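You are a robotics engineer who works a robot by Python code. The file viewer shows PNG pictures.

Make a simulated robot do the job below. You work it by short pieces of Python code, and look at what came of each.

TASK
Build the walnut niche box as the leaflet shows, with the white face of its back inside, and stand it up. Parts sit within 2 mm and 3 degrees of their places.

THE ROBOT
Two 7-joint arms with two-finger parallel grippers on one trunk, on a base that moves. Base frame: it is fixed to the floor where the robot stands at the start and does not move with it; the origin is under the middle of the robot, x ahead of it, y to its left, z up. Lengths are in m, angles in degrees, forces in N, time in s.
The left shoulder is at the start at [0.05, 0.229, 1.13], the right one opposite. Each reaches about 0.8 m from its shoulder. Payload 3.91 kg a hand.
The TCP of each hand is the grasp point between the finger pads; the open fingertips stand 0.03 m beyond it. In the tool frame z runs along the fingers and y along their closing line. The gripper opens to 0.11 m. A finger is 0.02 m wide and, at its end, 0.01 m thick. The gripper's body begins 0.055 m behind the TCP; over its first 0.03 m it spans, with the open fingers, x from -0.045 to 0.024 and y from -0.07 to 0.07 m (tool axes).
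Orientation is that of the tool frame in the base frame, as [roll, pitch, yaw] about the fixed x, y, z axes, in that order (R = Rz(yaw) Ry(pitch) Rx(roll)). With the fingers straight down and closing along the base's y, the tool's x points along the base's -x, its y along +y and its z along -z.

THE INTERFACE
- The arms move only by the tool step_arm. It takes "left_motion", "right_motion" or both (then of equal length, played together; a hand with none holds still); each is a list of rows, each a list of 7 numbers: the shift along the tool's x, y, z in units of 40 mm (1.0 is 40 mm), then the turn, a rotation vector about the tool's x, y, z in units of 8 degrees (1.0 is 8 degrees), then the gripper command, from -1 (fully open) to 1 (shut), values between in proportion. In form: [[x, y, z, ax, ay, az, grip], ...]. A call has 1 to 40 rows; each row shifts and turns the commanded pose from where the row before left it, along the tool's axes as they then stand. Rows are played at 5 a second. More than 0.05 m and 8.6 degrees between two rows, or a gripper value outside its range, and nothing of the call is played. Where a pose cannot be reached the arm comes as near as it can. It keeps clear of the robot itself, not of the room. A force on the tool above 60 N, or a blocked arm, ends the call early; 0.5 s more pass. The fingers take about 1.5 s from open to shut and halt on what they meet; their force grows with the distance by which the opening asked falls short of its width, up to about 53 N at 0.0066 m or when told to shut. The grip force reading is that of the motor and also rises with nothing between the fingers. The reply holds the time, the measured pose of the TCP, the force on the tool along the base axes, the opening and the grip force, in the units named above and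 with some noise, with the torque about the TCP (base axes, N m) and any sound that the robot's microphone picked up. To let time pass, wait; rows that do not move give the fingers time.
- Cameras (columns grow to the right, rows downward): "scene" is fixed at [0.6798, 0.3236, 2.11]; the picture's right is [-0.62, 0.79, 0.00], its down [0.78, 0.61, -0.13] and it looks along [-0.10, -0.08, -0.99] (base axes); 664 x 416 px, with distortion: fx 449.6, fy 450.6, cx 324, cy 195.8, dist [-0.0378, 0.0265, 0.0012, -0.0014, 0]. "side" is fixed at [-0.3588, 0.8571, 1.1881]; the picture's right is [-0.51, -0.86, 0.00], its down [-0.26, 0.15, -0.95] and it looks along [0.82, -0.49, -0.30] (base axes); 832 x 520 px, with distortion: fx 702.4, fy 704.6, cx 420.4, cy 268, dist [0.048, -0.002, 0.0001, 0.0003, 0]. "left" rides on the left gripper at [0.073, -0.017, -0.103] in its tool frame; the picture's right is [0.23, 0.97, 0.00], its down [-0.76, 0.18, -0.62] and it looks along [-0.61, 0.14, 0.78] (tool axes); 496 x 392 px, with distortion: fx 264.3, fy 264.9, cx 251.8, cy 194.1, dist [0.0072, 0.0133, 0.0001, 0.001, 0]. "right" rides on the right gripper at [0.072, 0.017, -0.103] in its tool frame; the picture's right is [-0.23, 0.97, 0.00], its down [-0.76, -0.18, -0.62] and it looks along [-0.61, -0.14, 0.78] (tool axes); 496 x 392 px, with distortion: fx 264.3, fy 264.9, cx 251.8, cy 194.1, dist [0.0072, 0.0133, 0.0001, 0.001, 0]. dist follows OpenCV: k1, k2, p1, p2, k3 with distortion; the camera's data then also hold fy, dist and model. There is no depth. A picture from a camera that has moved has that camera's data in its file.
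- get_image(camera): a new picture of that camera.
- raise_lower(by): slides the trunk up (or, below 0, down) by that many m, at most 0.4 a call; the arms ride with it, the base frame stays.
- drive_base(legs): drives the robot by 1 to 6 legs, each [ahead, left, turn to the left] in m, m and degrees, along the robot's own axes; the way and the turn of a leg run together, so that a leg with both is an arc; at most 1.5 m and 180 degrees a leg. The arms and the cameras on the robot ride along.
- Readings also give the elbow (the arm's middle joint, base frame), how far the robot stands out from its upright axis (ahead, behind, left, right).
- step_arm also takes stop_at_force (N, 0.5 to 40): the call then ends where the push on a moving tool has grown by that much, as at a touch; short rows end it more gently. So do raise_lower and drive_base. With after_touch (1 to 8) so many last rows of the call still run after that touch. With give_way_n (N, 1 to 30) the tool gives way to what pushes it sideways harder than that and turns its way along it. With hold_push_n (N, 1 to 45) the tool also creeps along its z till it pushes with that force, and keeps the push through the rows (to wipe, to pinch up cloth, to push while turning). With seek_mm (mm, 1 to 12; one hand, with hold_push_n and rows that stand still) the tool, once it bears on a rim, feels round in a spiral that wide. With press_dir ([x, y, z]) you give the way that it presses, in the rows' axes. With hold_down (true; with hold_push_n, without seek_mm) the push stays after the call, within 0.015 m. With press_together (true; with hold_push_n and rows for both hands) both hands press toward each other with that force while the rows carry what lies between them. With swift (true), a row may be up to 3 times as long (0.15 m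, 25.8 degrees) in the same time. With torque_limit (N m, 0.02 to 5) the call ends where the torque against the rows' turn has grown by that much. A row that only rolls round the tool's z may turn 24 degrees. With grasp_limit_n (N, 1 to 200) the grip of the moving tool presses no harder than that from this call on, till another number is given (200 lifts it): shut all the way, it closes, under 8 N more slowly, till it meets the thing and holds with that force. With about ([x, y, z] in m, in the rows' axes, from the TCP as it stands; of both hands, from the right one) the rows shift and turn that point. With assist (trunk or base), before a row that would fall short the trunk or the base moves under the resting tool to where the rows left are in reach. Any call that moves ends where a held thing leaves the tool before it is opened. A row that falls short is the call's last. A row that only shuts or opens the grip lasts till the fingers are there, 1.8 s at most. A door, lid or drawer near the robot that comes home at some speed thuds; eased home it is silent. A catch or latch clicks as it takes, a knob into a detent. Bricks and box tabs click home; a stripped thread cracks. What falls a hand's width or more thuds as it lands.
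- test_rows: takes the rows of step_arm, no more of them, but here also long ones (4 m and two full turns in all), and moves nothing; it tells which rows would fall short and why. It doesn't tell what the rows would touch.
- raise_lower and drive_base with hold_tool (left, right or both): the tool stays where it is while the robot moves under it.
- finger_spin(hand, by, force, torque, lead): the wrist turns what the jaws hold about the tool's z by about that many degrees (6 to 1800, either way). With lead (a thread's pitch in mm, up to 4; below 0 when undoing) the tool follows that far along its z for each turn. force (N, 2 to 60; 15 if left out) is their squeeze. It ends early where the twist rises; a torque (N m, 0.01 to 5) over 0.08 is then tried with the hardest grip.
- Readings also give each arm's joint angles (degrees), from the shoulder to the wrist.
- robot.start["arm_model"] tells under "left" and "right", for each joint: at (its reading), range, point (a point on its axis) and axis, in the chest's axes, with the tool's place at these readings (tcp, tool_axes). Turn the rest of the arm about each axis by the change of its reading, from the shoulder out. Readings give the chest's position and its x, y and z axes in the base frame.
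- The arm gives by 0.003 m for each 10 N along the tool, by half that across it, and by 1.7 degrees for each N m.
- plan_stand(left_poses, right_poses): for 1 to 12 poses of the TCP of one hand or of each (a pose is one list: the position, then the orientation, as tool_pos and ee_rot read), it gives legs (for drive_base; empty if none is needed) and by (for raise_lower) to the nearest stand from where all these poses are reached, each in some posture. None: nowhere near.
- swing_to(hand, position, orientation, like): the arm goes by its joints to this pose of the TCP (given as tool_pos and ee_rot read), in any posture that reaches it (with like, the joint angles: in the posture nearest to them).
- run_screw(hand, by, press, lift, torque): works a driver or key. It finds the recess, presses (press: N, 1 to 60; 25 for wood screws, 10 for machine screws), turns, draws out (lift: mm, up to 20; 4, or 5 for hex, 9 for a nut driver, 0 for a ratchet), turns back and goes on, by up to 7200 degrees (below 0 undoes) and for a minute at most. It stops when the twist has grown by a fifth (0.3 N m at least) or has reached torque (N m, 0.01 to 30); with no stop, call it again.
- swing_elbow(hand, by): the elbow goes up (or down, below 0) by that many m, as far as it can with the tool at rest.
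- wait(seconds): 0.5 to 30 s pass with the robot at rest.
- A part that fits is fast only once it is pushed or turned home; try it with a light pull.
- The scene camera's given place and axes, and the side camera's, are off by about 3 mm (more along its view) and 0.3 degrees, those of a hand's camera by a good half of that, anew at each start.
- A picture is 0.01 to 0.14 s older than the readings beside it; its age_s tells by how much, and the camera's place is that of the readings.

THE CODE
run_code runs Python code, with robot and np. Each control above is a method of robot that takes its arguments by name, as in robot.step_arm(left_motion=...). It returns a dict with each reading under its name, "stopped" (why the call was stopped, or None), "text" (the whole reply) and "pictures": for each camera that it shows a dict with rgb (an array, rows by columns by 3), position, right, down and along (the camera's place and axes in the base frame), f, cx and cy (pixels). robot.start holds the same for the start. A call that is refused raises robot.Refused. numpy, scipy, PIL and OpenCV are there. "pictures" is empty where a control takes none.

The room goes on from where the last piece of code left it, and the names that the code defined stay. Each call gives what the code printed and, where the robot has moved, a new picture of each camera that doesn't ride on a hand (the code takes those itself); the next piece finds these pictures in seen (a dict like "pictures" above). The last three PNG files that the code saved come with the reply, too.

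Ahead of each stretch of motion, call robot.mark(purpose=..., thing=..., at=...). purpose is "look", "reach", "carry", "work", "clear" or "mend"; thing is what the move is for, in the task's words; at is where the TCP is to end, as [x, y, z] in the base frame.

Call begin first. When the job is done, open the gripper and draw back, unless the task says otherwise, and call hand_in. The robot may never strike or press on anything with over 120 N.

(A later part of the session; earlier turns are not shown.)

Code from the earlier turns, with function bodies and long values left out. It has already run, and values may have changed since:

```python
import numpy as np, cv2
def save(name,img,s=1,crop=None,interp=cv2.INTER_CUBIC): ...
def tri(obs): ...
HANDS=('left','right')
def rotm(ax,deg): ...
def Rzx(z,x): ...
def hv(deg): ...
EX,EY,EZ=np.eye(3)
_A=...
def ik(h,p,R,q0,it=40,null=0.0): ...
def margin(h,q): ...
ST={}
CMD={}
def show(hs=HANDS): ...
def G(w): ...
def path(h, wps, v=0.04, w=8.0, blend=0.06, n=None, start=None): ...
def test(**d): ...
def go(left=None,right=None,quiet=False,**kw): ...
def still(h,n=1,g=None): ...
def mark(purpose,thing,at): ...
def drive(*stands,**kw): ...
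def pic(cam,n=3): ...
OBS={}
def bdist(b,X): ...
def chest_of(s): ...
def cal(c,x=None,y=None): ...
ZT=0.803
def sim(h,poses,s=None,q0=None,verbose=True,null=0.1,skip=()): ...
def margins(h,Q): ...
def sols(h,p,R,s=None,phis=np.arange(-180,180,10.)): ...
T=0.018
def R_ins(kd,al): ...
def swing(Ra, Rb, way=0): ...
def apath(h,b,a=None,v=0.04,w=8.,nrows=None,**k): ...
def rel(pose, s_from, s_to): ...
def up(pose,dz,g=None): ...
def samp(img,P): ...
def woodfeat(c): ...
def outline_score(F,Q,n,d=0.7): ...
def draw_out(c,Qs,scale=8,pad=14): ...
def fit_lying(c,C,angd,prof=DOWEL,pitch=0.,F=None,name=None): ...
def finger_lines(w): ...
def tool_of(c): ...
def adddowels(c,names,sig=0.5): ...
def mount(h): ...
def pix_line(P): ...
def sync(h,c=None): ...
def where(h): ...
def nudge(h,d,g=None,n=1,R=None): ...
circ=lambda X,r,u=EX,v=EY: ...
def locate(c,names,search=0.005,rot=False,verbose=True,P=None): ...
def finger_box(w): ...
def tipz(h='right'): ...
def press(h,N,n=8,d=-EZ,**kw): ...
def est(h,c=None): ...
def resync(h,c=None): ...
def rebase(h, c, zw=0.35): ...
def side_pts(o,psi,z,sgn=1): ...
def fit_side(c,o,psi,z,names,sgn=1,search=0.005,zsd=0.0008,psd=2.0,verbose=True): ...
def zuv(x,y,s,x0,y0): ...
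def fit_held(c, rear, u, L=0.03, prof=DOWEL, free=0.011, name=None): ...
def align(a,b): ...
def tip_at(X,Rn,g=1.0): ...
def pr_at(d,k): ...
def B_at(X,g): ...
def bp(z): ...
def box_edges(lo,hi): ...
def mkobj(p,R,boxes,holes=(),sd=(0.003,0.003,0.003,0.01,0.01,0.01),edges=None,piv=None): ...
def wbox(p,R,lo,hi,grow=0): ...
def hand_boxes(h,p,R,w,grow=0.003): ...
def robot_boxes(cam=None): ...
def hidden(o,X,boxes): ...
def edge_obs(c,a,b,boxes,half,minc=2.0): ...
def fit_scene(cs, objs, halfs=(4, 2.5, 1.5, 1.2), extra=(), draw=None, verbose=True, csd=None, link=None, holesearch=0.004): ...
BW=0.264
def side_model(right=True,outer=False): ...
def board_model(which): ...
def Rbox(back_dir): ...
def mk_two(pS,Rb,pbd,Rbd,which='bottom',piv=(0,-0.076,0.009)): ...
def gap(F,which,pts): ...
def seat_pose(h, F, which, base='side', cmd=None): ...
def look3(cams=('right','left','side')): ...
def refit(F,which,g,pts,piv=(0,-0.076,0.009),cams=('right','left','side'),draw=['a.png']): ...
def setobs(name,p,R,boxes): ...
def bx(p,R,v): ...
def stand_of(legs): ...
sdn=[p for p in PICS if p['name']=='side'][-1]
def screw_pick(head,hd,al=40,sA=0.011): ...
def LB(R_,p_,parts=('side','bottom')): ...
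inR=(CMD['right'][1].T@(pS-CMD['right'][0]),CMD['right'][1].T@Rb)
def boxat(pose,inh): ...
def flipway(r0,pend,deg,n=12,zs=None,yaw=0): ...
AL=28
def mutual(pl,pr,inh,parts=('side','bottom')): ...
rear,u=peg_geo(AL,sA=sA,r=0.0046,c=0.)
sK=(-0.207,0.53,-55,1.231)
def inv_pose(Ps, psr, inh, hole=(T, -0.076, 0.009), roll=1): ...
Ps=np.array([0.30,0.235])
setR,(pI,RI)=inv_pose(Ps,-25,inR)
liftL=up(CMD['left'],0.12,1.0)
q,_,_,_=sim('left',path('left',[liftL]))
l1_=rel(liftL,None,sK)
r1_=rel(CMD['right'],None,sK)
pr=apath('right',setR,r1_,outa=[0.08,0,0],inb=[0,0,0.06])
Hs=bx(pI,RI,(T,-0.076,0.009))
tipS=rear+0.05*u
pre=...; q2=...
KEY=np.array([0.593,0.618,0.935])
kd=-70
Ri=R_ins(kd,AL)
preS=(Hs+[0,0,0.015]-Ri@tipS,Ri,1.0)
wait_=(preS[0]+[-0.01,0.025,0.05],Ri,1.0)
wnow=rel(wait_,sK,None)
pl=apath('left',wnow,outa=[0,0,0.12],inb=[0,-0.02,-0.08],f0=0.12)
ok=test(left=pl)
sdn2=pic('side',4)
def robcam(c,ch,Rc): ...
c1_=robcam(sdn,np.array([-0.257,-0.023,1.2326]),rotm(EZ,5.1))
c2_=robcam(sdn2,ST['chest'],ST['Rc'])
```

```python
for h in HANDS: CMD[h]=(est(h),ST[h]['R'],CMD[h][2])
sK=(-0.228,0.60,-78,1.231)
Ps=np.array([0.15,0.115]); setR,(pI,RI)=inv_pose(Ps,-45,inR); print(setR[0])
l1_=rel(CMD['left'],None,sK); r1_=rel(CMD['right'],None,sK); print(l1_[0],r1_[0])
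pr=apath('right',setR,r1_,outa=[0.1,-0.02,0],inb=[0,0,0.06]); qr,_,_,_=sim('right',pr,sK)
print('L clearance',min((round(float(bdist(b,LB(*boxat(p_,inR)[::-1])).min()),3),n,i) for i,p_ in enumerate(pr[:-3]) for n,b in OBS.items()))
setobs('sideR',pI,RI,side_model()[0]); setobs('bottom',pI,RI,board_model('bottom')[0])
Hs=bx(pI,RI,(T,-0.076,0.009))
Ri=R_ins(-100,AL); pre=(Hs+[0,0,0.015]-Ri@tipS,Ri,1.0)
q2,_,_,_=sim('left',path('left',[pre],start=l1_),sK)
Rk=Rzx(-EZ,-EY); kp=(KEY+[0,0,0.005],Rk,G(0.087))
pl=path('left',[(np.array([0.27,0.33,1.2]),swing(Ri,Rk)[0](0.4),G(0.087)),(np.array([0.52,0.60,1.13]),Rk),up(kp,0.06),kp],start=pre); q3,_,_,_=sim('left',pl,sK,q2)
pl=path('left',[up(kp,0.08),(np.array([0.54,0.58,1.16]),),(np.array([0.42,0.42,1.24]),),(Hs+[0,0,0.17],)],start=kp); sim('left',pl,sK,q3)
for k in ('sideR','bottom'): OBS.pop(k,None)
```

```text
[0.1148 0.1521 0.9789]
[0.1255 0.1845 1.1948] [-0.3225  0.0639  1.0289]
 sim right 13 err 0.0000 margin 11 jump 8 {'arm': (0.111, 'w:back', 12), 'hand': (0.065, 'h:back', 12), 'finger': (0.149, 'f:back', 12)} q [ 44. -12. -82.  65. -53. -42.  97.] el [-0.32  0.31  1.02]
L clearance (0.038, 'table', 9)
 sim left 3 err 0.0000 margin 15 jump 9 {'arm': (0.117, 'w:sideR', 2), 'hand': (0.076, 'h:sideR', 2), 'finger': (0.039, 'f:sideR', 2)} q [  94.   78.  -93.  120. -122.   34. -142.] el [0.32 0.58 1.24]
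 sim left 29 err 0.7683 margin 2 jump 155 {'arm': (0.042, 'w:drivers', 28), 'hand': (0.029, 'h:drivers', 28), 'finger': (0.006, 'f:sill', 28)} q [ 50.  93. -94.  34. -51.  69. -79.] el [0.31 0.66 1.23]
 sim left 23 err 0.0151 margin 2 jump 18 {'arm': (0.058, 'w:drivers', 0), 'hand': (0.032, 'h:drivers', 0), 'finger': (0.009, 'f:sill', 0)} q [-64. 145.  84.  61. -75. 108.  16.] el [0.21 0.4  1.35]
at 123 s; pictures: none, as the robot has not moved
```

View /workdir/lib2.py

```text
     1	
     2	AM=robot.start['arm_model']
     3	HANDS=('left','right')
     4	def rotm(ax,deg): return Rot.from_rotvec(unit(ax)*np.radians(deg)).as_matrix()
     5	def Rzx(z,x):
     6	    z=unit(z); x=np.asarray(x,float); x=unit(x-z*(x@z)); return np.array([x,np.cross(z,x),z]).T
     7	def hv(deg): return np.array([np.cos(np.radians(deg)),np.sin(np.radians(deg)),0.])
     8	EX,EY,EZ=np.eye(3)
     9	def ang(Ra,Rb): return np.degrees(Rot.from_matrix(Ra.T@Rb).magnitude())
    10	def rv(R): return np.degrees(Rot.from_matrix(R).as_rotvec())
    11	_A={h:dict(at=np.array(AM[h]['at']),rg=np.array(AM[h]['range']),pt=np.array(AM[h]['point']),ax=np.array([unit(a) for a in AM[h]['axis']]),tcp=np.array(AM[h]['tcp']),R=Rot.from_matrix(np.array(AM[h]['tool_axes']).T).as_matrix()) for h in HANDS}
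    12	def _rod(a,t):
    13	    K=np.array([[0,-a[2],a[1]],[a[2],0,-a[0]],[-a[1],a[0],0]]); return np.eye(3)+np.sin(t)*K+(1-np.cos(t))*K@K
    14	def fk(h,q):
    15	    A=_A[h]; R=np.eye(3); t=np.zeros(3); pts=[]; axs=[]
    16	    for i in range(7):
    17	        pts.append(R@A['pt'][i]+t); axs.append(R@A['ax'][i])
    18	        Q=_rod(A['ax'][i],np.radians(q[i]-A['at'][i])); t=t+R@(A['pt'][i]-Q@A['pt'][i]); R=R@Q
    19	    return R@A['tcp']+t,R@A['R'],np.array(pts),np.array(axs)
    20	def ik(h,p,R,q0,it=40,null=0.0):
    21	    q=np.array(q0,float); rg=_A[h]['rg']; mid=rg.mean(1); half=(rg[:,1]-rg[:,0])/2
    22	    for k in range(it):
    23	        pp,RR,pts,axs=fk(h,q)
    24	        e=np.r_[p-pp,0.25*Rot.from_matrix(R@RR.T).as_rotvec()]
    25	        J=np.vstack([np.cross(axs,pp-pts).T,0.25*axs.T])
    26	        s=(q-mid)/half; w=1/(1+30*np.maximum(0,np.abs(s)-0.8)**2*25)
    27	        Jp=(J*w).T@np.linalg.inv((J*w)@J.T+1e-5*np.eye(6))
    28	        dq=Jp@e
    29	        if null and k<4: dq+=(np.eye(7)-Jp@J)@(-null*s**5)
    30	        m=np.abs(dq).max()
    31	        if m>0.4: dq*=0.4/m
    32	        q=np.clip(q+np.degrees(dq),rg[:,0]+2,rg[:,1]-2)
    33	        if np.linalg.norm(e)<2e-4 and k>=4: break
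    34	    pp,RR,_,_=fk(h,q)
    35	    return q,np.linalg.norm(p-pp)+0.25*np.radians(ang(R,RR))
    36	def margin(h,q): rg=_A[h]['rg']; return float(np.min(np.minimum(q-rg[:,0],rg[:,1]-q)))
    37	ST={}; CMD={}; LOG=[]
    38	def upd(r,sync=()):
    39	    if 'left_tool_pos' not in r: return
    40	    ST['raw']=r
    41	    for h in HANDS:
    42	        ST[h]=dict(p=B2T(r[h+'_tool_pos']),R=RT.T@Rot.from_euler('xyz',r[h+'_ee_rot'],degrees=True).as_matrix(),
    43	          F=np.array(r[h+'_force'])@RT,M=np.array(r[h+'_wrist_torque'])@RT,w=r[h+'_grip_width'],gf=r[h+'_grip_force'],q=np.array(r[h+'_joint angles']),el=B2T(r[h+'_elbow']))
    44	    ST['chest']=B2T(r['chest position']); ST['Rc']=RT.T@Rot.from_matrix(np.array(r['chest axes']).T).as_matrix()
    45	    ST['head']=np.degrees(np.arctan2(ST['Rc'][1,0],ST['Rc'][0,0]))
    46	    for h in sync: CMD[h]=(ST[h]['p'].copy(),ST[h]['R'].copy(),CMD[h][2] if h in CMD else -1.)
    47	    LOG.append({k:v for k,v in r.items() if k!='pictures'})
    48	STD={'stopped','text','pictures','time_s','trunk travel left (down, up)','robot x, y, heading','stands out','chest position','chest axes'}|{h+'_'+k for h in HANDS for k in ('tool_pos','ee_rot','force','wrist_torque','grip_width','grip_force','joint angles','elbow')}
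    49	def show(hs=HANDS):
    50	    r=ST['raw']
    51	    print('t',r['time_s'],'stopped',r['stopped'],'chest',ST['chest'],'head %.1f'%ST['head'],{k:v for k,v in r.items() if k not in STD and k!='arm_model'})
    52	    for h in ([hs] if isinstance(hs,str) else hs):
    53	        s=ST[h]; print(' ',h,'p',s['p'],'z',s['R'][:,2].round(3),'x',s['R'][:,0].round(3),'err mm',((s['p']-CMD[h][0])*1e3).round(1),'deg',rv(s['R']@CMD[h][1].T).round(1))
    54	        print('     F',s['F'].round(1),'M',s['M'].round(2),'w',s['w'],'gf',s['gf'],'q',s['q'].round(0),'el',s['el'].round(3))
    55	def G(w): return float(np.clip(1-2*w/0.11,-1,1))
[178 lines total]
```

View /workdir/lib8.py

```text
     1	
     2	from scipy.optimize import minimize
     3	DOWEL=[(-0.015,0.0029),(-0.0132,0.004),(0.0132,0.004),(0.015,0.0029)]
     4	def rev_outline(c,C,u,prof):
     5	    u=unit(u); a=unit(np.cross(u,[0.3,0.5,0.8])); b=np.cross(u,a); t=np.linspace(0,2*np.pi,32,endpoint=False)
     6	    ring=np.cos(t)[:,None]*a+np.sin(t)[:,None]*b
     7	    P=proj(c,np.vstack([C+s*u+r*ring for s,r in prof])); H=P[cv2.convexHull(P.astype(np.float32),returnPoints=False)[:,0]]
     8	    H=np.vstack([H,H[:1]]); L=np.r_[0,np.cumsum(np.linalg.norm(np.diff(H,axis=0),axis=1))]; s=np.linspace(0,L[-1],120,endpoint=False)
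     9	    Q=np.c_[np.interp(s,L,H[:,0]),np.interp(s,L,H[:,1])]; t=np.roll(Q,-1,0)-np.roll(Q,1,0); t/=np.linalg.norm(t,axis=1)[:,None]; n=np.c_[t[:,1],-t[:,0]]
    10	    if ((Q-Q.mean(0))*n).sum()<0: n=-n
    11	    return Q,n
    12	def samp(img,P): return np.stack([ndi.map_coordinates(img[...,k],[P[:,1],P[:,0]],order=1,mode='nearest') for k in range(img.shape[2])],-1)
    13	def woodfeat(c):
    14	    im=c['rgb']; return np.dstack([2.0*(im[...,0]-im[...,2]),0.6*im.mean(-1)])
    15	def outline_score(F,Q,n,d=0.7): return np.sqrt(np.linalg.norm(samp(F,Q-d*n)-samp(F,Q+d*n),axis=1)+4).mean()
    16	def draw_out(c,Qs,scale=8,pad=14):
    17	    A=np.vstack(Qs); x0,y0=np.maximum(0,A.min(0)-pad).astype(int); x1,y1=(A.max(0)+pad).astype(int)
    18	    im=np.clip(cv2.resize(c['rgb'][y0:y1,x0:x1],None,fx=scale,fy=scale,interpolation=cv2.INTER_CUBIC),0,255).astype(np.uint8).copy()
    19	    for Q in Qs:
    20	        for q in Q: cv2.circle(im,tuple(np.round((q-[x0,y0]+0.5)*scale-0.5).astype(int)),1,(255,0,0),-1)
    21	    return im
    22	def fit_lying(c,C,angd,prof=DOWEL,pitch=0.,F=None,name=None):
    23	    F=woodfeat(c) if F is None else F; C=np.array(C,float)
    24	    def pose(x): return C+[x[0]*1e-3,x[1]*1e-3,0],hv(angd+x[2]*3)*np.cos(pitch)+EZ*np.sin(pitch)
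    25	    f=lambda x:-outline_score(F,*rev_outline(c,*pose(x),prof))
    26	    r=min((minimize(f,x0,method='Nelder-Mead',options=dict(xatol=0.02,fatol=1e-4,initial_simplex=np.array(x0)+np.vstack([np.zeros(3),0.7*np.eye(3)]))) for x0 in ([0,0,0],[1,0,0],[-1,0,0],[0,1,0],[0,-1,0])),key=lambda r:r.fun)
    27	    if name: save(name,draw_out(c,[rev_outline(c,*pose(r.x),prof)[0]]))
    28	    return pose(r.x)[0],angd+r.x[2]*3,-r.fun
    29	def finger_lines(w):
    30	    return [np.array([[0.01,k*w/2,z] for z in np.linspace(-0.02,0.03,26)]+[[x,k*w/2,0.03] for x in np.linspace(0.01,-0.01,11)]+[[-0.01,k*w/2,z] for z in np.linspace(0.03,0.0,16)]) for k in (1,-1)]
    31	def mount(h):
    32	    L=[p for p in PICS if p['name']==h]
    33	    t=np.mean([p['tR'].T@(p['position']-p['tp']) for p in L],0); R=Rot.from_matrix([p['tR'].T@camR(p).T for p in L]).mean().as_matrix()
    34	    return t,R
    35	def tool_of(c):
    36	    # tool pose from the picture's own camera data (less noisy than one reading)
    37	    t,Rm=mount(c['name']); R=camR(c).T@Rm.T; return c['position']-R@t,R
    38	
```

View /workdir/lib9.py

```text
     1	
     2	def box_edges(lo,hi):
     3	    lo=np.array(lo,float); hi=np.array(hi,float); E=[]
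     4	    for ax in range(3):
     5	        o=[i for i in range(3) if i!=ax]
     6	        for a in (0,1):
     7	            for b in (0,1):
     8	                p=lo.copy(); p[o[0]]=(lo,hi)[a][o[0]]; p[o[1]]=(lo,hi)[b][o[1]]; q=p.copy(); q[ax]=hi[ax]; E.append((p,q))
     9	    return E
    10	def mkobj(p,R,boxes,holes=(),sd=(0.003,0.003,0.003,0.01,0.01,0.01),edges=None,piv=None):
    11	    return dict(p=np.array(p,float),R=np.array(R,float),boxes=[(np.array(a,float),np.array(b,float)) for a,b in boxes],holes=list(holes),sd=np.array(sd,float),edges=edges if edges is not None else [e for b in boxes for e in box_edges(*b)],piv=np.zeros(3) if piv is None else np.array(piv,float))
    12	def wbox(p,R,lo,hi,grow=0): lo=np.array(lo,float); hi=np.array(hi,float); return (p+R@((lo+hi)/2),R,(hi-lo)/2+grow)
    13	def hand_boxes(h,p,R,w,grow=0.003):
    14	    B=[wbox(p,R,[-0.01,w/2,0.005],[0.01,w/2+0.011,0.03],grow),wbox(p,R,[-0.01,-w/2-0.011,0.005],[0.01,-w/2,0.03],grow),
    15	       wbox(p,R,[-0.01,w/2,-0.055],[0.01,w/2+0.017,0.008],grow),wbox(p,R,[-0.01,-w/2-0.017,-0.055],[0.01,-w/2,0.008],grow),
    16	       wbox(p,R,[-0.024,-0.07,-0.1],[0.024,0.07,-0.052],grow),wbox(p,R,[-0.045,-0.03,-0.11],[0,0.03,-0.055],grow),wbox(p,R,[-0.04,-0.04,-0.23],[0.035,0.04,-0.1],0)]
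    17	    return B
    18	def robot_boxes(cam=None):
    19	    B=[]
    20	    for h in HANDS:
[125 lines total]
```

```python
import inspect,types
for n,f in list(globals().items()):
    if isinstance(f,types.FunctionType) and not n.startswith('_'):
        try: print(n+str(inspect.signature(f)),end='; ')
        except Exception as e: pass
print()
print({k:(np.round(v[0]-v[2],3).tolist(),np.round(v[0]+v[2],3).tolist()) for k,v in OBS.items()})
cs=pic('scene'); cd=pic('side')
save('a.png',cs['rgb'],2); save('b.png',cd['rgb'],1.5)
show()
```

```text
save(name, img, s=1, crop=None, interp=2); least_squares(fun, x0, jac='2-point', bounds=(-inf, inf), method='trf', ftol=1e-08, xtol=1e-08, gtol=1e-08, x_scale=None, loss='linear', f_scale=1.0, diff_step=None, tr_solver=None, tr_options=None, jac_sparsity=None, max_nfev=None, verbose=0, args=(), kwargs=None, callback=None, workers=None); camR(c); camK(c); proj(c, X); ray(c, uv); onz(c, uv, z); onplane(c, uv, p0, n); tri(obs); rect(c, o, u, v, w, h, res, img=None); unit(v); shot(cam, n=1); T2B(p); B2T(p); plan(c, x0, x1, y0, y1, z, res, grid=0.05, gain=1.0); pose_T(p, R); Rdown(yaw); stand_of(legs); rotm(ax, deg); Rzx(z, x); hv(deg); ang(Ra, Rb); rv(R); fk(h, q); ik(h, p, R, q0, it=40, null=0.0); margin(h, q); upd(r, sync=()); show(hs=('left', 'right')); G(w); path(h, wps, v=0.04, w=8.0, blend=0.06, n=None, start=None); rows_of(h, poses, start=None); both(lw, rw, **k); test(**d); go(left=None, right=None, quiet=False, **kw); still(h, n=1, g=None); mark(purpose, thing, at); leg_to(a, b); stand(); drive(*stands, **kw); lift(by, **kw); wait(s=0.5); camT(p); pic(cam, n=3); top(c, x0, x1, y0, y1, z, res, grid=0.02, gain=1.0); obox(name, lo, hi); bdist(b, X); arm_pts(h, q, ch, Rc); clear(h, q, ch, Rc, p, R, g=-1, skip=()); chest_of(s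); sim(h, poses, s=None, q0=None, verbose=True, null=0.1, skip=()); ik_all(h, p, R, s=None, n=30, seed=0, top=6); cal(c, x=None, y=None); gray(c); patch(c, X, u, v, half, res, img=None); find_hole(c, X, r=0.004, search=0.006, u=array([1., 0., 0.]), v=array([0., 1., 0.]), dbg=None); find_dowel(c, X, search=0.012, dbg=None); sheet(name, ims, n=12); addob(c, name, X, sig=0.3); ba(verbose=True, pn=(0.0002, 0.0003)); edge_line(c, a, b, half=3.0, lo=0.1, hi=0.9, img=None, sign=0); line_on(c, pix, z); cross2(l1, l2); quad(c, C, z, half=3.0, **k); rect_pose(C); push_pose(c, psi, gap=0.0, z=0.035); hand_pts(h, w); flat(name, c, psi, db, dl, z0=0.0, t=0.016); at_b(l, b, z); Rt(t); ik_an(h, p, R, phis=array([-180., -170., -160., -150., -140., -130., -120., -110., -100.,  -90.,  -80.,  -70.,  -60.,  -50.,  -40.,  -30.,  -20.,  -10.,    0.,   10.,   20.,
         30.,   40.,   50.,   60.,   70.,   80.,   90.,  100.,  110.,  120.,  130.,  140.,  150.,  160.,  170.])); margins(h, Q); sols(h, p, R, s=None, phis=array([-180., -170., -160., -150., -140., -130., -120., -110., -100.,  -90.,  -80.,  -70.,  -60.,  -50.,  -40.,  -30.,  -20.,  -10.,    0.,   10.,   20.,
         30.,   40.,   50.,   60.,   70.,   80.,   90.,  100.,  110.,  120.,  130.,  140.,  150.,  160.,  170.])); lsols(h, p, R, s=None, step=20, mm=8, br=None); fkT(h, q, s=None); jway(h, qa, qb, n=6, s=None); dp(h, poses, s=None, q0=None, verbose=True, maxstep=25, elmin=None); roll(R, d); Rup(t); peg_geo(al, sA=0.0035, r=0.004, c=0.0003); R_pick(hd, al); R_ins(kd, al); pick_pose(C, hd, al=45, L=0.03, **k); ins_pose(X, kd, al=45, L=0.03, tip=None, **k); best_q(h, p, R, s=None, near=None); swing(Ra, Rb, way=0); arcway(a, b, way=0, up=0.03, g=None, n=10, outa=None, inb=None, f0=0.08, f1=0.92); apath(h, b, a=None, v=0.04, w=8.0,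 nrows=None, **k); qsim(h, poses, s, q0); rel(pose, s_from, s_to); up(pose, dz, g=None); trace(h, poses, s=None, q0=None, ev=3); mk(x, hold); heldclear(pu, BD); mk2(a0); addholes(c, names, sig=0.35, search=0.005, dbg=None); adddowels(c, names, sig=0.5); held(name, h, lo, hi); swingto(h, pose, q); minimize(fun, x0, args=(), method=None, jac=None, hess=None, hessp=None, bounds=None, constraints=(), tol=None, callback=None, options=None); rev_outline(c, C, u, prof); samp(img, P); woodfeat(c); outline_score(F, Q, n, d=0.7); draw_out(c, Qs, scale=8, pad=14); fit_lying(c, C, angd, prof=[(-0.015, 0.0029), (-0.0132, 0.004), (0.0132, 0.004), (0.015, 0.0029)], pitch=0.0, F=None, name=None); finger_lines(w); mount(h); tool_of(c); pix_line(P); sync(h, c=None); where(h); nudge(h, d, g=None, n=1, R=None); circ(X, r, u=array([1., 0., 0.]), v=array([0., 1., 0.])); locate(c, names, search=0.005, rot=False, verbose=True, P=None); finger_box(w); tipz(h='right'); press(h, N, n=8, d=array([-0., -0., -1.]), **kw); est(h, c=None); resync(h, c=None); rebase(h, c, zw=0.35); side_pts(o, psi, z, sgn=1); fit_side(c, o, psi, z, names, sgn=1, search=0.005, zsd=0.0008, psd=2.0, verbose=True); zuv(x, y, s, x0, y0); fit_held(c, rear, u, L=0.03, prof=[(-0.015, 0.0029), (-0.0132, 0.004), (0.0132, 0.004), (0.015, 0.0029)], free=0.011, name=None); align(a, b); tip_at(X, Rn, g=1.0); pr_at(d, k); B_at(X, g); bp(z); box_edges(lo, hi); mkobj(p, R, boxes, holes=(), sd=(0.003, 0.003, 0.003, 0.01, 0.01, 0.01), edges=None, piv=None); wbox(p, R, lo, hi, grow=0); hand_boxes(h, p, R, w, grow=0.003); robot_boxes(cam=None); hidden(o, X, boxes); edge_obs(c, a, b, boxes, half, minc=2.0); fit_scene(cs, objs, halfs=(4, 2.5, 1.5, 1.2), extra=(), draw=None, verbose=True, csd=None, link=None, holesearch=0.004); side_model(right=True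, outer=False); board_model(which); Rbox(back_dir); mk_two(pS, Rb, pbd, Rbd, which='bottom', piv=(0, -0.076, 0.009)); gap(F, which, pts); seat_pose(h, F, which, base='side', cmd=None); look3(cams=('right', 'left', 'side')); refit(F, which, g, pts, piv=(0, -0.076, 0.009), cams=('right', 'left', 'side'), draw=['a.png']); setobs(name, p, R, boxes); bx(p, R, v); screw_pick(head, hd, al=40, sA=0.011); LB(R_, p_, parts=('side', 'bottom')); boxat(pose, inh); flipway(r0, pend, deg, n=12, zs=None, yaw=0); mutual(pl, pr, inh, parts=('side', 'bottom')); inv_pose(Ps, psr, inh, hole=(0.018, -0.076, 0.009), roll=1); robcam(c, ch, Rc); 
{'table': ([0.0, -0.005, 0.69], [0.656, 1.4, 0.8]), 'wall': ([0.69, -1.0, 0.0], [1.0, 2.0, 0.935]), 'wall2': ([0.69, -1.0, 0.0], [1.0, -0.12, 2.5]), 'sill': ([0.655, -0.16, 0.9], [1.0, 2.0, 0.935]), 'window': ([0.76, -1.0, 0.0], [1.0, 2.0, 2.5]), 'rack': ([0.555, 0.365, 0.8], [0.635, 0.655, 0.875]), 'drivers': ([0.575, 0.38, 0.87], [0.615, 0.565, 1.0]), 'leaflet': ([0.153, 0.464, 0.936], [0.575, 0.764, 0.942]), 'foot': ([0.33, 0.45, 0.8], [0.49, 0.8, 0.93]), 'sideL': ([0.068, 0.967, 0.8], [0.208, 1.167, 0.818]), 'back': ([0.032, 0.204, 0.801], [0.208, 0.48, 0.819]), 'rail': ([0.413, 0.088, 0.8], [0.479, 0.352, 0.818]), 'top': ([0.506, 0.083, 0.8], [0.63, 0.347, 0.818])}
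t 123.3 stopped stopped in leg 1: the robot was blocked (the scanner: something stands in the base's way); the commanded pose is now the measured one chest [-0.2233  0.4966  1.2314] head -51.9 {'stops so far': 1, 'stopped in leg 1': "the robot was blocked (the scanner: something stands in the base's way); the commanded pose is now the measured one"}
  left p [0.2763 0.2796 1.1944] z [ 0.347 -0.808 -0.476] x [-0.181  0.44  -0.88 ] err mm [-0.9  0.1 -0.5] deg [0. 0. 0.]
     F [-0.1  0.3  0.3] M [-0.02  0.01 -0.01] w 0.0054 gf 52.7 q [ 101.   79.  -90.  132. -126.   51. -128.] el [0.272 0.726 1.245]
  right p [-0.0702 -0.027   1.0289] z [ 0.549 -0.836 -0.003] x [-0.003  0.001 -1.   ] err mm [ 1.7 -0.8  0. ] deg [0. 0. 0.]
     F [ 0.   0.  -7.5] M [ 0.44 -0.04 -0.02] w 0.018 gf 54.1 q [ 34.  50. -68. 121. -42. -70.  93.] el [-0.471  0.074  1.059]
at 123 s; pictures: a.png, b.png
```

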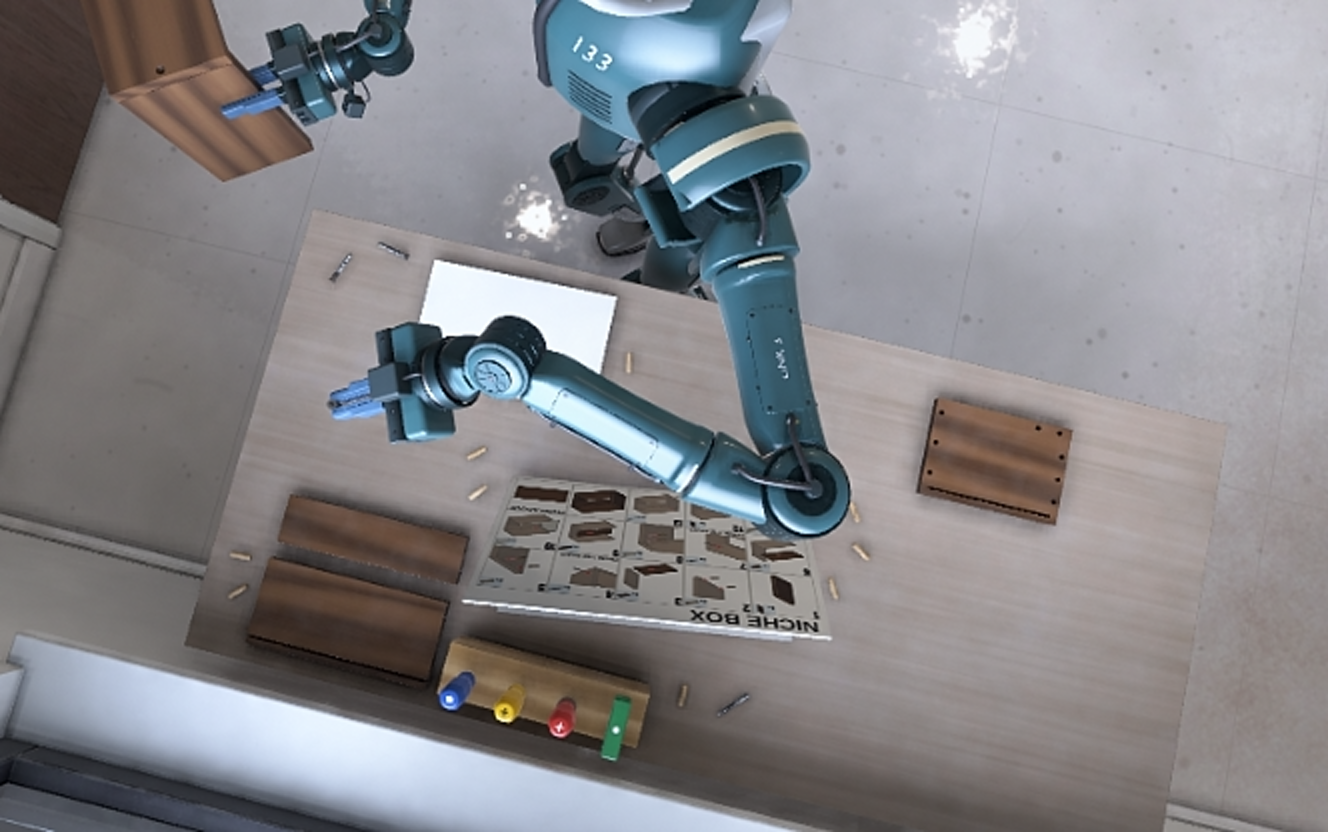

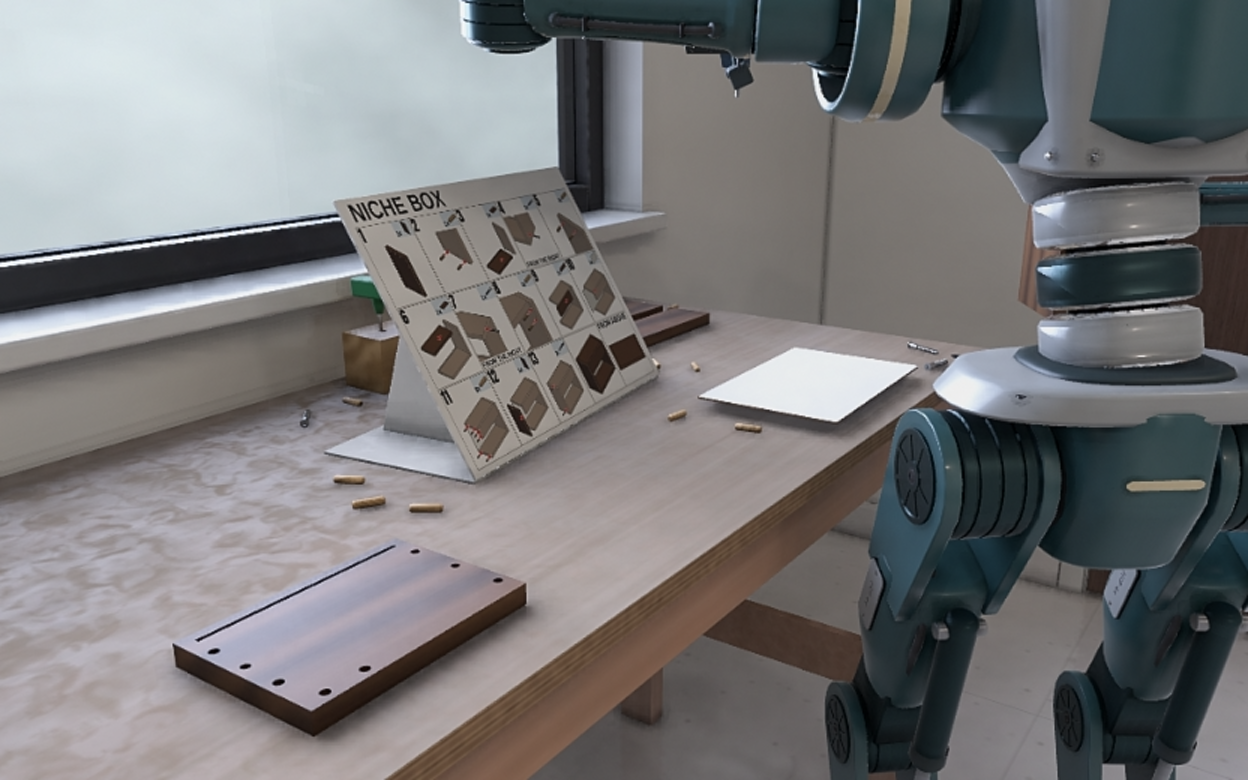

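```python
print(_A['left']['rg'].T, _A['right']['rg'].T)
print('KEY',KEY,'AL',AL,'rear',rear,'u',u,'tipS',tipS,'sK',sK)
setR,(pI,RI)=inv_pose([0.15,0.115],-45,inR); Hs=bx(pI,RI,(T,-0.076,0.009)); print(setR[0],Hs,RI.round(2))
KP=np.array([0.593,0.618,0.94])
for s in [(-0.228,0.60,-78),(-0.228,0.56,-65),(-0.228,0.52,-55)]:
    print('stand',s)
    for nm,xd in (('cam-Y',-EY),('cam+Y',EY),('cam+X',EX),('cam-X',-EX)):
        Q=sols('left',KP,Rzx(-EZ,xd),s)
        if len(Q):
            m=margins('left',Q); Q=Q[(m>10)&(Q[:,1]<88)]
        print('  ',nm,len(Q),[q[:7].round(0).tolist() for q in Q[::max(1,len(Q)//3)]])
```

```text
[[ -66.  -23. -147.    2. -164. -115. -172.]
 [ 170.  147.  147.  144.  164.  115.  172.]] [[ -66.  -23. -147.    2. -164. -115. -172.]
 [ 170.  147.  147.  144.  164.  115.  172.]]
KEY [0.593 0.618 0.935] AL 28 rear [-0.0149  0.      0.0222] u [0.8829 0.     0.4695] tipS [0.0292 0.     0.0457] sK (-0.228, 0.6, -78, 1.231)
[0.1148 0.1521 0.9789] [0.15   0.115  1.0823] [[ 0.   -0.71 -0.71]
 [ 0.    0.71 -0.71]
 [ 1.   -0.    0.  ]]
stand (-0.228, 0.6, -78)
   cam-Y 47 [[100.0, 70.0, 134.0, 34.0, -140.0, -67.0, 77.0], [16.0, 63.0, 65.0, 34.0, 6.0, -97.0, 90.0], [77.0, 63.0, 117.0, 34.0, 80.0, 77.0, -109.0], [-40.0, 80.0, 32.0, 34.0, -87.0, 79.0, -75.0]]
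   cam+Y 47 [[100.0, 70.0, 134.0, 34.0, -140.0, -67.0, -103.0], [16.0, 63.0, 65.0, 34.0, 6.0, -97.0, -90.0], [77.0, 63.0, 117.0, 34.0, 80.0, 77.0, 71.0], [-40.0, 80.0, 32.0, 34.0, -87.0, 79.0, 105.0]]
   cam+X 26 [[83.0, 65.0, 121.0, 34.0, -110.0, -74.0, 162.0], [83.0, 65.0, 121.0, 34.0, 70.0, 74.0, -18.0], [38.0, 60.0, 84.0, 34.0, 147.0, 94.0, -11.0], [-40.0, 80.0, 32.0, 34.0, -87.0, 79.0, 15.0]]
   cam-X 31 [[100.0, 70.0, 134.0, 34.0, -140.0, -67.0, -13.0], [44.0, 59.0, 89.0, 34.0, -43.0, -93.0, -14.0], [-13.0, 71.0, 43.0, 34.0, 55.0, -90.0, 12.0], [61.0, 60.0, 103.0, 34.0, 109.0, 85.0, 162.0]]
stand (-0.228, 0.56, -65)
   cam-Y 48 [[91.0, 56.0, 135.0, 29.0, -132.0, -70.0, 78.0], [37.0, 62.0, 23.0, 29.0, 25.0, -93.0, 96.0], [73.0, 50.0, 100.0, 29.0, 97.0, 82.0, -105.0]]
   cam+Y 48 [[91.0, 56.0, 135.0, 29.0, -132.0, -70.0, -102.0], [37.0, 62.0, 23.0, 29.0, 25.0, -94.0, -84.0], [73.0, 50.0, 100.0, 29.0, 97.0, 82.0, 75.0]]
   cam+X 21 [[91.0, 56.0, 135.0, 29.0, 48.0, 70.0, -12.0], [66.0, 50.0, 87.0, 29.0, 117.0, 87.0, -14.0], [35.0, 71.0, -15.0, 29.0, -116.0, 87.0, 13.0]]
   cam-X 27 [[91.0, 56.0, 135.0, 29.0, -132.0, -70.0, -12.0], [58.0, 51.0, 73.0, 29.0, -44.0, -91.0, -11.0], [34.0, 66.0, 6.0, 29.0, 44.0, -91.0, 10.0]]
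stand (-0.228, 0.52, -55)
   cam-Y 0 []
   cam+Y 0 []
   cam+X 0 []
   cam-X 0 []
at 123 s; pictures: none, as the robot has not moved
```

```python
import itertools
def qs2(h,poses,s,q0):
    ch,Rc=chest_of(s); q=q0; wm=999; tr=0; m6=999; j2=-99; jump=0; Q=[]
    for p,R,g in poses:
        qo=q; q,e=ik(h,Rc.T@(p-ch),Rc.T@R,q,it=12,null=0.1); wm=min(wm,margin(h,q)); d=np.abs(q-qo).max(); tr+=d; jump=max(jump,d); m6=min(m6,abs(q[5])); j2=max(j2,q[1]); Q.append(q)
        if e>0.003: return None
    return dict(q=q,m=round(wm),tr=round(tr),m6=round(m6),j2=round(j2),jump=round(jump),Q=np.array(Q))
res=[]
for s in [(-0.228,0.60,-78,1.231),(-0.228,0.58,-70,1.231),(-0.228,0.56,-65,1.231),(-0.228,0.60,-62,1.231)]:
    l0=rel(CMD['left'],None,s)
    for k in (-60,-80,-100):
        Ri=R_ins(k,AL); pre=(Hs+EZ*0.02-Ri@tipS,Ri,1.); ins=(Hs-EZ*0.018-Ri@tipS,Ri,1.)
        a=qs2('left',apath('left',pre,a=l0,up=0.03)+path('left',[ins],start=pre),s,ST['left']['q'])
        if not a: print(s,k,'no ins'); continue
        for nm,xd in (('cam-Y',-EY),('cam+X',EX),('cam-X',-EX)):
          for way in (0,1):
            Rk=Rzx(-EZ,xd); fR,A=swing(Ri,Rk,way)
            for f1,f2 in ((0.4,0.8),(0.6,0.95)):
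                w=[(ins[0]+EZ*0.05,Ri,0.),(np.array([0.37,0.19,1.2]),fR(f1)),(np.array([0.55,0.42,1.15]),fR(f2)),(KP+EZ*0.12,Rk),(KP,Rk)]
                b=qs2('left',path('left',w,start=ins,blend=0.1),s,a['q'])
                if b: res.append((min(a['m'],b['m']),s,k,nm,way,f1,a['q'].round(0),b['q'].round(0),b['m6'],b['j2'],b['tr'],b['jump']))
res.sort(key=lambda r:-r[0])
for r in res[:30]: print(r)
```

```text
(14, (-0.228, 0.6, -78, 1.231), -100, 'cam-Y', 1, 0.4, array([  88.,   77.,  -94.,  119., -130.,   30., -137.]), array([  72.,   93., -112.,   34.,  -54.,   70.,  -78.]), 32, 100, 157, 12)
(14, (-0.228, 0.6, -78, 1.231), -100, 'cam+X', 1, 0.4, array([  88.,   77.,  -94.,  119., -130.,   30., -137.]), array([  69.,   93., -110.,   34.,  -54.,   70.,   12.]), 32, 100, 210, 12)
(14, (-0.228, 0.58, -70, 1.231), -100, 'cam-Y', 1, 0.4, array([  89.,   67.,  -95.,  116., -129.,   29., -138.]), array([  72.,   84., -103.,   32.,  -64.,   73.,  -76.]), 31, 90, 149, 10)
(14, (-0.228, 0.58, -70, 1.231), -100, 'cam-Y', 1, 0.6, array([  89.,   67.,  -95.,  116., -129.,   29., -138.]), array([  77.,   84., -109.,   32.,  -62.,   72.,  -76.]), 31, 90, 160, 11)
(14, (-0.228, 0.58, -70, 1.231), -100, 'cam+X', 1, 0.4, array([  89.,   67.,  -95.,  116., -129.,   29., -138.]), array([  71.,   84., -102.,   32.,  -65.,   73.,   14.]), 31, 90, 203, 10)
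(14, (-0.228, 0.58, -70, 1.231), -100, 'cam+X', 1, 0.6, array([  89.,   67.,  -95.,  116., -129.,   29., -138.]), array([  77.,   84., -109.,   32.,  -62.,   72.,   14.]), 31, 90, 231, 11)
(14, (-0.228, 0.56, -65, 1.231), -100, 'cam-Y', 1, 0.4, array([  90.,   62.,  -96.,  116., -129.,   29., -138.]), array([ 72.,  78., -97.,  29., -69.,  75., -77.]), 30, 83, 148, 9)
(14, (-0.228, 0.56, -65, 1.231), -100, 'cam-Y', 1, 0.6, array([  90.,   62.,  -96.,  116., -129.,   29., -138.]), array([  74.,   78., -102.,   29.,  -67.,   74.,  -77.]), 30, 83, 156, 10)
(14, (-0.228, 0.56, -65, 1.231), -100, 'cam+X', 1, 0.4, array([  90.,   62.,  -96.,  116., -129.,   29., -138.]), array([ 71.,  78., -97.,  29., -70.,  75.,  13.]), 30, 83, 200, 9)
(14, (-0.228, 0.56, -65, 1.231), -100, 'cam+X', 1, 0.6, array([  90.,   62.,  -96.,  116., -129.,   29., -138.]), array([  74.,   78., -102.,   29.,  -67.,   74.,   13.]), 30, 83, 227, 10)
(14, (-0.228, 0.6, -62, 1.231), -100, 'cam-Y', 1, 0.4, array([  94.,   50., -101.,  105., -125.,   25., -139.]), array([ 74.,  68., -93.,  23., -75.,  77., -74.]), 26, 73, 151, 8)
(14, (-0.228, 0.6, -62, 1.231), -100, 'cam-Y', 1, 0.6, array([  94.,   50., -101.,  105., -125.,   25., -139.]), array([ 74.,  68., -95.,  23., -74.,  77., -74.]), 26, 73, 156, 8)
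(14, (-0.228, 0.6, -62, 1.231), -100, 'cam+X', 1, 0.4, array([  94.,   50., -101.,  105., -125.,   25., -139.]), array([ 73.,  68., -92.,  23., -76.,  77.,  16.]), 26, 74, 202, 8)
(14, (-0.228, 0.6, -62, 1.231), -100, 'cam+X', 1, 0.6, array([  94.,   50., -101.,  105., -125.,   25., -139.]), array([ 74.,  68., -95.,  23., -74.,  77.,  16.]), 26, 73, 225, 8)
(13, (-0.228, 0.6, -62, 1.231), -60, 'cam-Y', 0, 0.4, array([ 113.,   26., -123.,  109., -146.,   66.,  -71.]), array([ 73.,  68., -92.,  23., -76.,  77., -74.]), 65, 74, 115, 8)
(13, (-0.228, 0.6, -62, 1.231), -60, 'cam-Y', 0, 0.6, array([ 113.,   26., -123.,  109., -146.,   66.,  -71.]), array([ 74.,  68., -94.,  23., -75.,  77., -74.]), 66, 73, 128, 8)
(13, (-0.228, 0.6, -62, 1.231), -60, 'cam+X', 1, 0.4, array([ 113.,   26., -123.,  109., -146.,   66.,  -71.]), array([ 72.,  68., -90.,  23., -77.,  78.,  16.]), 66, 74, 143, 7)
(13, (-0.228, 0.6, -62, 1.231), -60, 'cam+X', 1, 0.6, array([ 113.,   26., -123.,  109., -146.,   66.,  -71.]), array([ 74.,  68., -94.,  23., -75.,  77.,  16.]), 66, 73, 162, 8)
(13, (-0.228, 0.6, -62, 1.231), -80, 'cam-Y', 0, 0.4, array([  88.,   45.,  -93.,  111., -150.,   52., -108.]), array([ 72.,  68., -90.,  23., -77.,  78., -74.]), 53, 74, 131, 7)
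(13, (-0.228, 0.6, -62, 1.231), -80, 'cam-Y', 0, 0.6, array([  88.,   45.,  -93.,  111., -150.,   52., -108.]), array([ 74.,  68., -94.,  23., -75.,  77., -74.]), 53, 73, 140, 8)
(13, (-0.228, 0.6, -62, 1.231), -80, 'cam+X', 1, 0.4, array([  88.,   45.,  -93.,  111., -150.,   52., -108.]), array([ 72.,  68., -89.,  23., -78.,  78.,  16.]), 53, 74, 174, 7)
(13, (-0.228, 0.6, -62, 1.231), -80, 'cam+X', 1, 0.6, array([  88.,   45.,  -93.,  111., -150.,   52., -108.]), array([ 74.,  68., -94.,  23., -75.,  77.,  16.]), 53, 73, 195, 8)
(12, (-0.228, 0.6, -78, 1.231), -60, 'cam-Y', 0, 0.4, array([ 115.,   51., -125.,  124., -150.,   77.,  -73.]), array([  76.,   93., -115.,   34.,  -55.,   70.,  -78.]), 70, 100, 137, 13)
(12, (-0.228, 0.6, -78, 1.231), -60, 'cam-Y', 0, 0.6, array([ 115.,   51., -125.,  124., -150.,   77.,  -73.]), array([  83.,   93., -121.,   34.,  -57.,   70.,  -77.]), 70, 100, 148, 14)
(12, (-0.228, 0.6, -78, 1.231), -60, 'cam+X', 1, 0.4, array([ 115.,   51., -125.,  124., -150.,   77.,  -73.]), array([  72.,   93., -112.,   34.,  -54.,   70.,   12.]), 70, 100, 158, 12)
(12, (-0.228, 0.6, -78, 1.231), -60, 'cam+X', 1, 0.6, array([ 115.,   51., -125.,  124., -150.,   77.,  -73.]), array([  84.,   93., -122.,   34.,  -57.,   70.,   13.]), 70, 100, 187, 14)
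(12, (-0.228, 0.58, -70, 1.231), -60, 'cam-Y', 0, 0.4, array([ 115.,   41., -125.,  122., -149.,   73.,  -71.]), array([  71.,   84., -101.,   32.,  -65.,   73.,  -76.]), 71, 90, 127, 10)
(12, (-0.228, 0.58, -70, 1.231), -60, 'cam-Y', 0, 0.6, array([ 115.,   41., -125.,  122., -149.,   73.,  -71.]), array([  76.,   84., -108.,   32.,  -63.,   72.,  -76.]), 72, 90, 136, 11)
(12, (-0.228, 0.58, -70, 1.231), -60, 'cam+X', 1, 0.4, array([ 115.,   41., -125.,  122., -149.,   73.,  -71.]), array([ 69.,  84., -98.,  32., -66.,  73.,  14.]), 73, 90, 149, 10)
(12, (-0.228, 0.58, -70, 1.231), -60, 'cam+X', 1, 0.6, array([ 115.,   41., -125.,  122., -149.,   73.,  -71.]), array([  76.,   84., -109.,   32.,  -63.,   72.,   14.]), 72, 90, 170, 11)
at 123 s; pictures: none, as the robot has not moved
```

```python
print(ST['raw']['stands out'],ST['raw']['robot x, y, heading'])
sK=(-0.229,0.575,-68,1.231)
r0=rel(CMD['right'],None,sK); l0=rel(CMD['left'],None,sK); print(r0[0],l0[0])
k=-65; Ri=R_ins(k,AL); pre=(Hs+EZ*0.03-Ri@tipS,Ri,1.); ins=(Hs-EZ*0.018-Ri@tipS,Ri,1.)
PR=apath('right',up(setR,0.012,1.),a=r0,outa=[0.1,0.04,0],inb=[0,0,0.04])
sim('right',PR,sK); print([np.round(mutual(l0,p,inR),3) for p in PR[::3]] if 1 else '')
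PL=apath('left',pre,a=l0,outa=[0,0,0],inb=[0,0,0.03])+path('left',[ins],start=pre)
qa=sim('left',PL,sK)[0]
Rk=Rzx(-EZ,-EY); fR,A=swing(Ri,Rk,0)
w=[(ins[0]+EZ*0.05,Ri,0.),(np.array([0.37,0.19,1.2]),fR(0.4)),(np.array([0.55,0.42,1.15]),fR(0.8)),(KP+EZ*0.12,Rk),(KP,Rk,G(0.087))]
qk=sim('left',path('left',w,start=ins,blend=0.1),sK,qa)[0]
for yaw in (-90,-120,-150,-180):
    Rs=Rzx(-EZ,hv(yaw)); w=[(KP+EZ*0.12,Rk,1.),(KP+[0,-0.03,0.23],Rk),(np.array([0.5,0.35,1.25]),Rzx(-EZ,hv(-90+(yaw+90)*0.4))),(np.array([0.33,0.17,1.27]),Rzx(-EZ,hv(-90+(yaw+90)*0.8))),(Hs+EZ*0.16,Rs),(Hs+EZ*0.11,Rs)]
    sim('left',path('left',w,start=(KP,Rk,1.),blend=0.1),sK,qk,skip=('sill','rack'))
```

```text
[0.537, 0.295, 0.591, 0.52] [0.2345, 0.0085, -26.8]
[-0.229   0.0306  1.0289] [0.1913 0.2272 1.1948]
 sim right 11 err 0.0000 margin 21 jump 7 {'arm': (0.123, 'w:back', 10), 'hand': (0.077, 'h:back', 10), 'finger': (0.161, 'f:back', 10)} q [ 40.  -2. -77.  80. -50. -51.  88.] el [-0.32  0.27  1.  ]
Traceback (most recent call last):
  File "code87", line 6, in <module>
    sim('right',PR,sK); print([np.round(mutual(l0,p,inR),3) for p in PR[::3]] if 1 else '')
                                        ~~~~~~^^^^^^^^^^
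  File "code73", line 6, in mutual
    n=max(len(pl),len(pr)); pl=pl+[pl[-1]]*(n-len(pl)); pr=pr+[pr[-1]]*(n-len(pr)); q=ST['left']['q']; ch,Rc=chest_of(None); w=9
                               ~~^~~~~~~~~~~~~~~~~~~~~
TypeError: can only concatenate tuple (not "list") to tuple
at 123 s; pictures: none, as the robot has not moved
```

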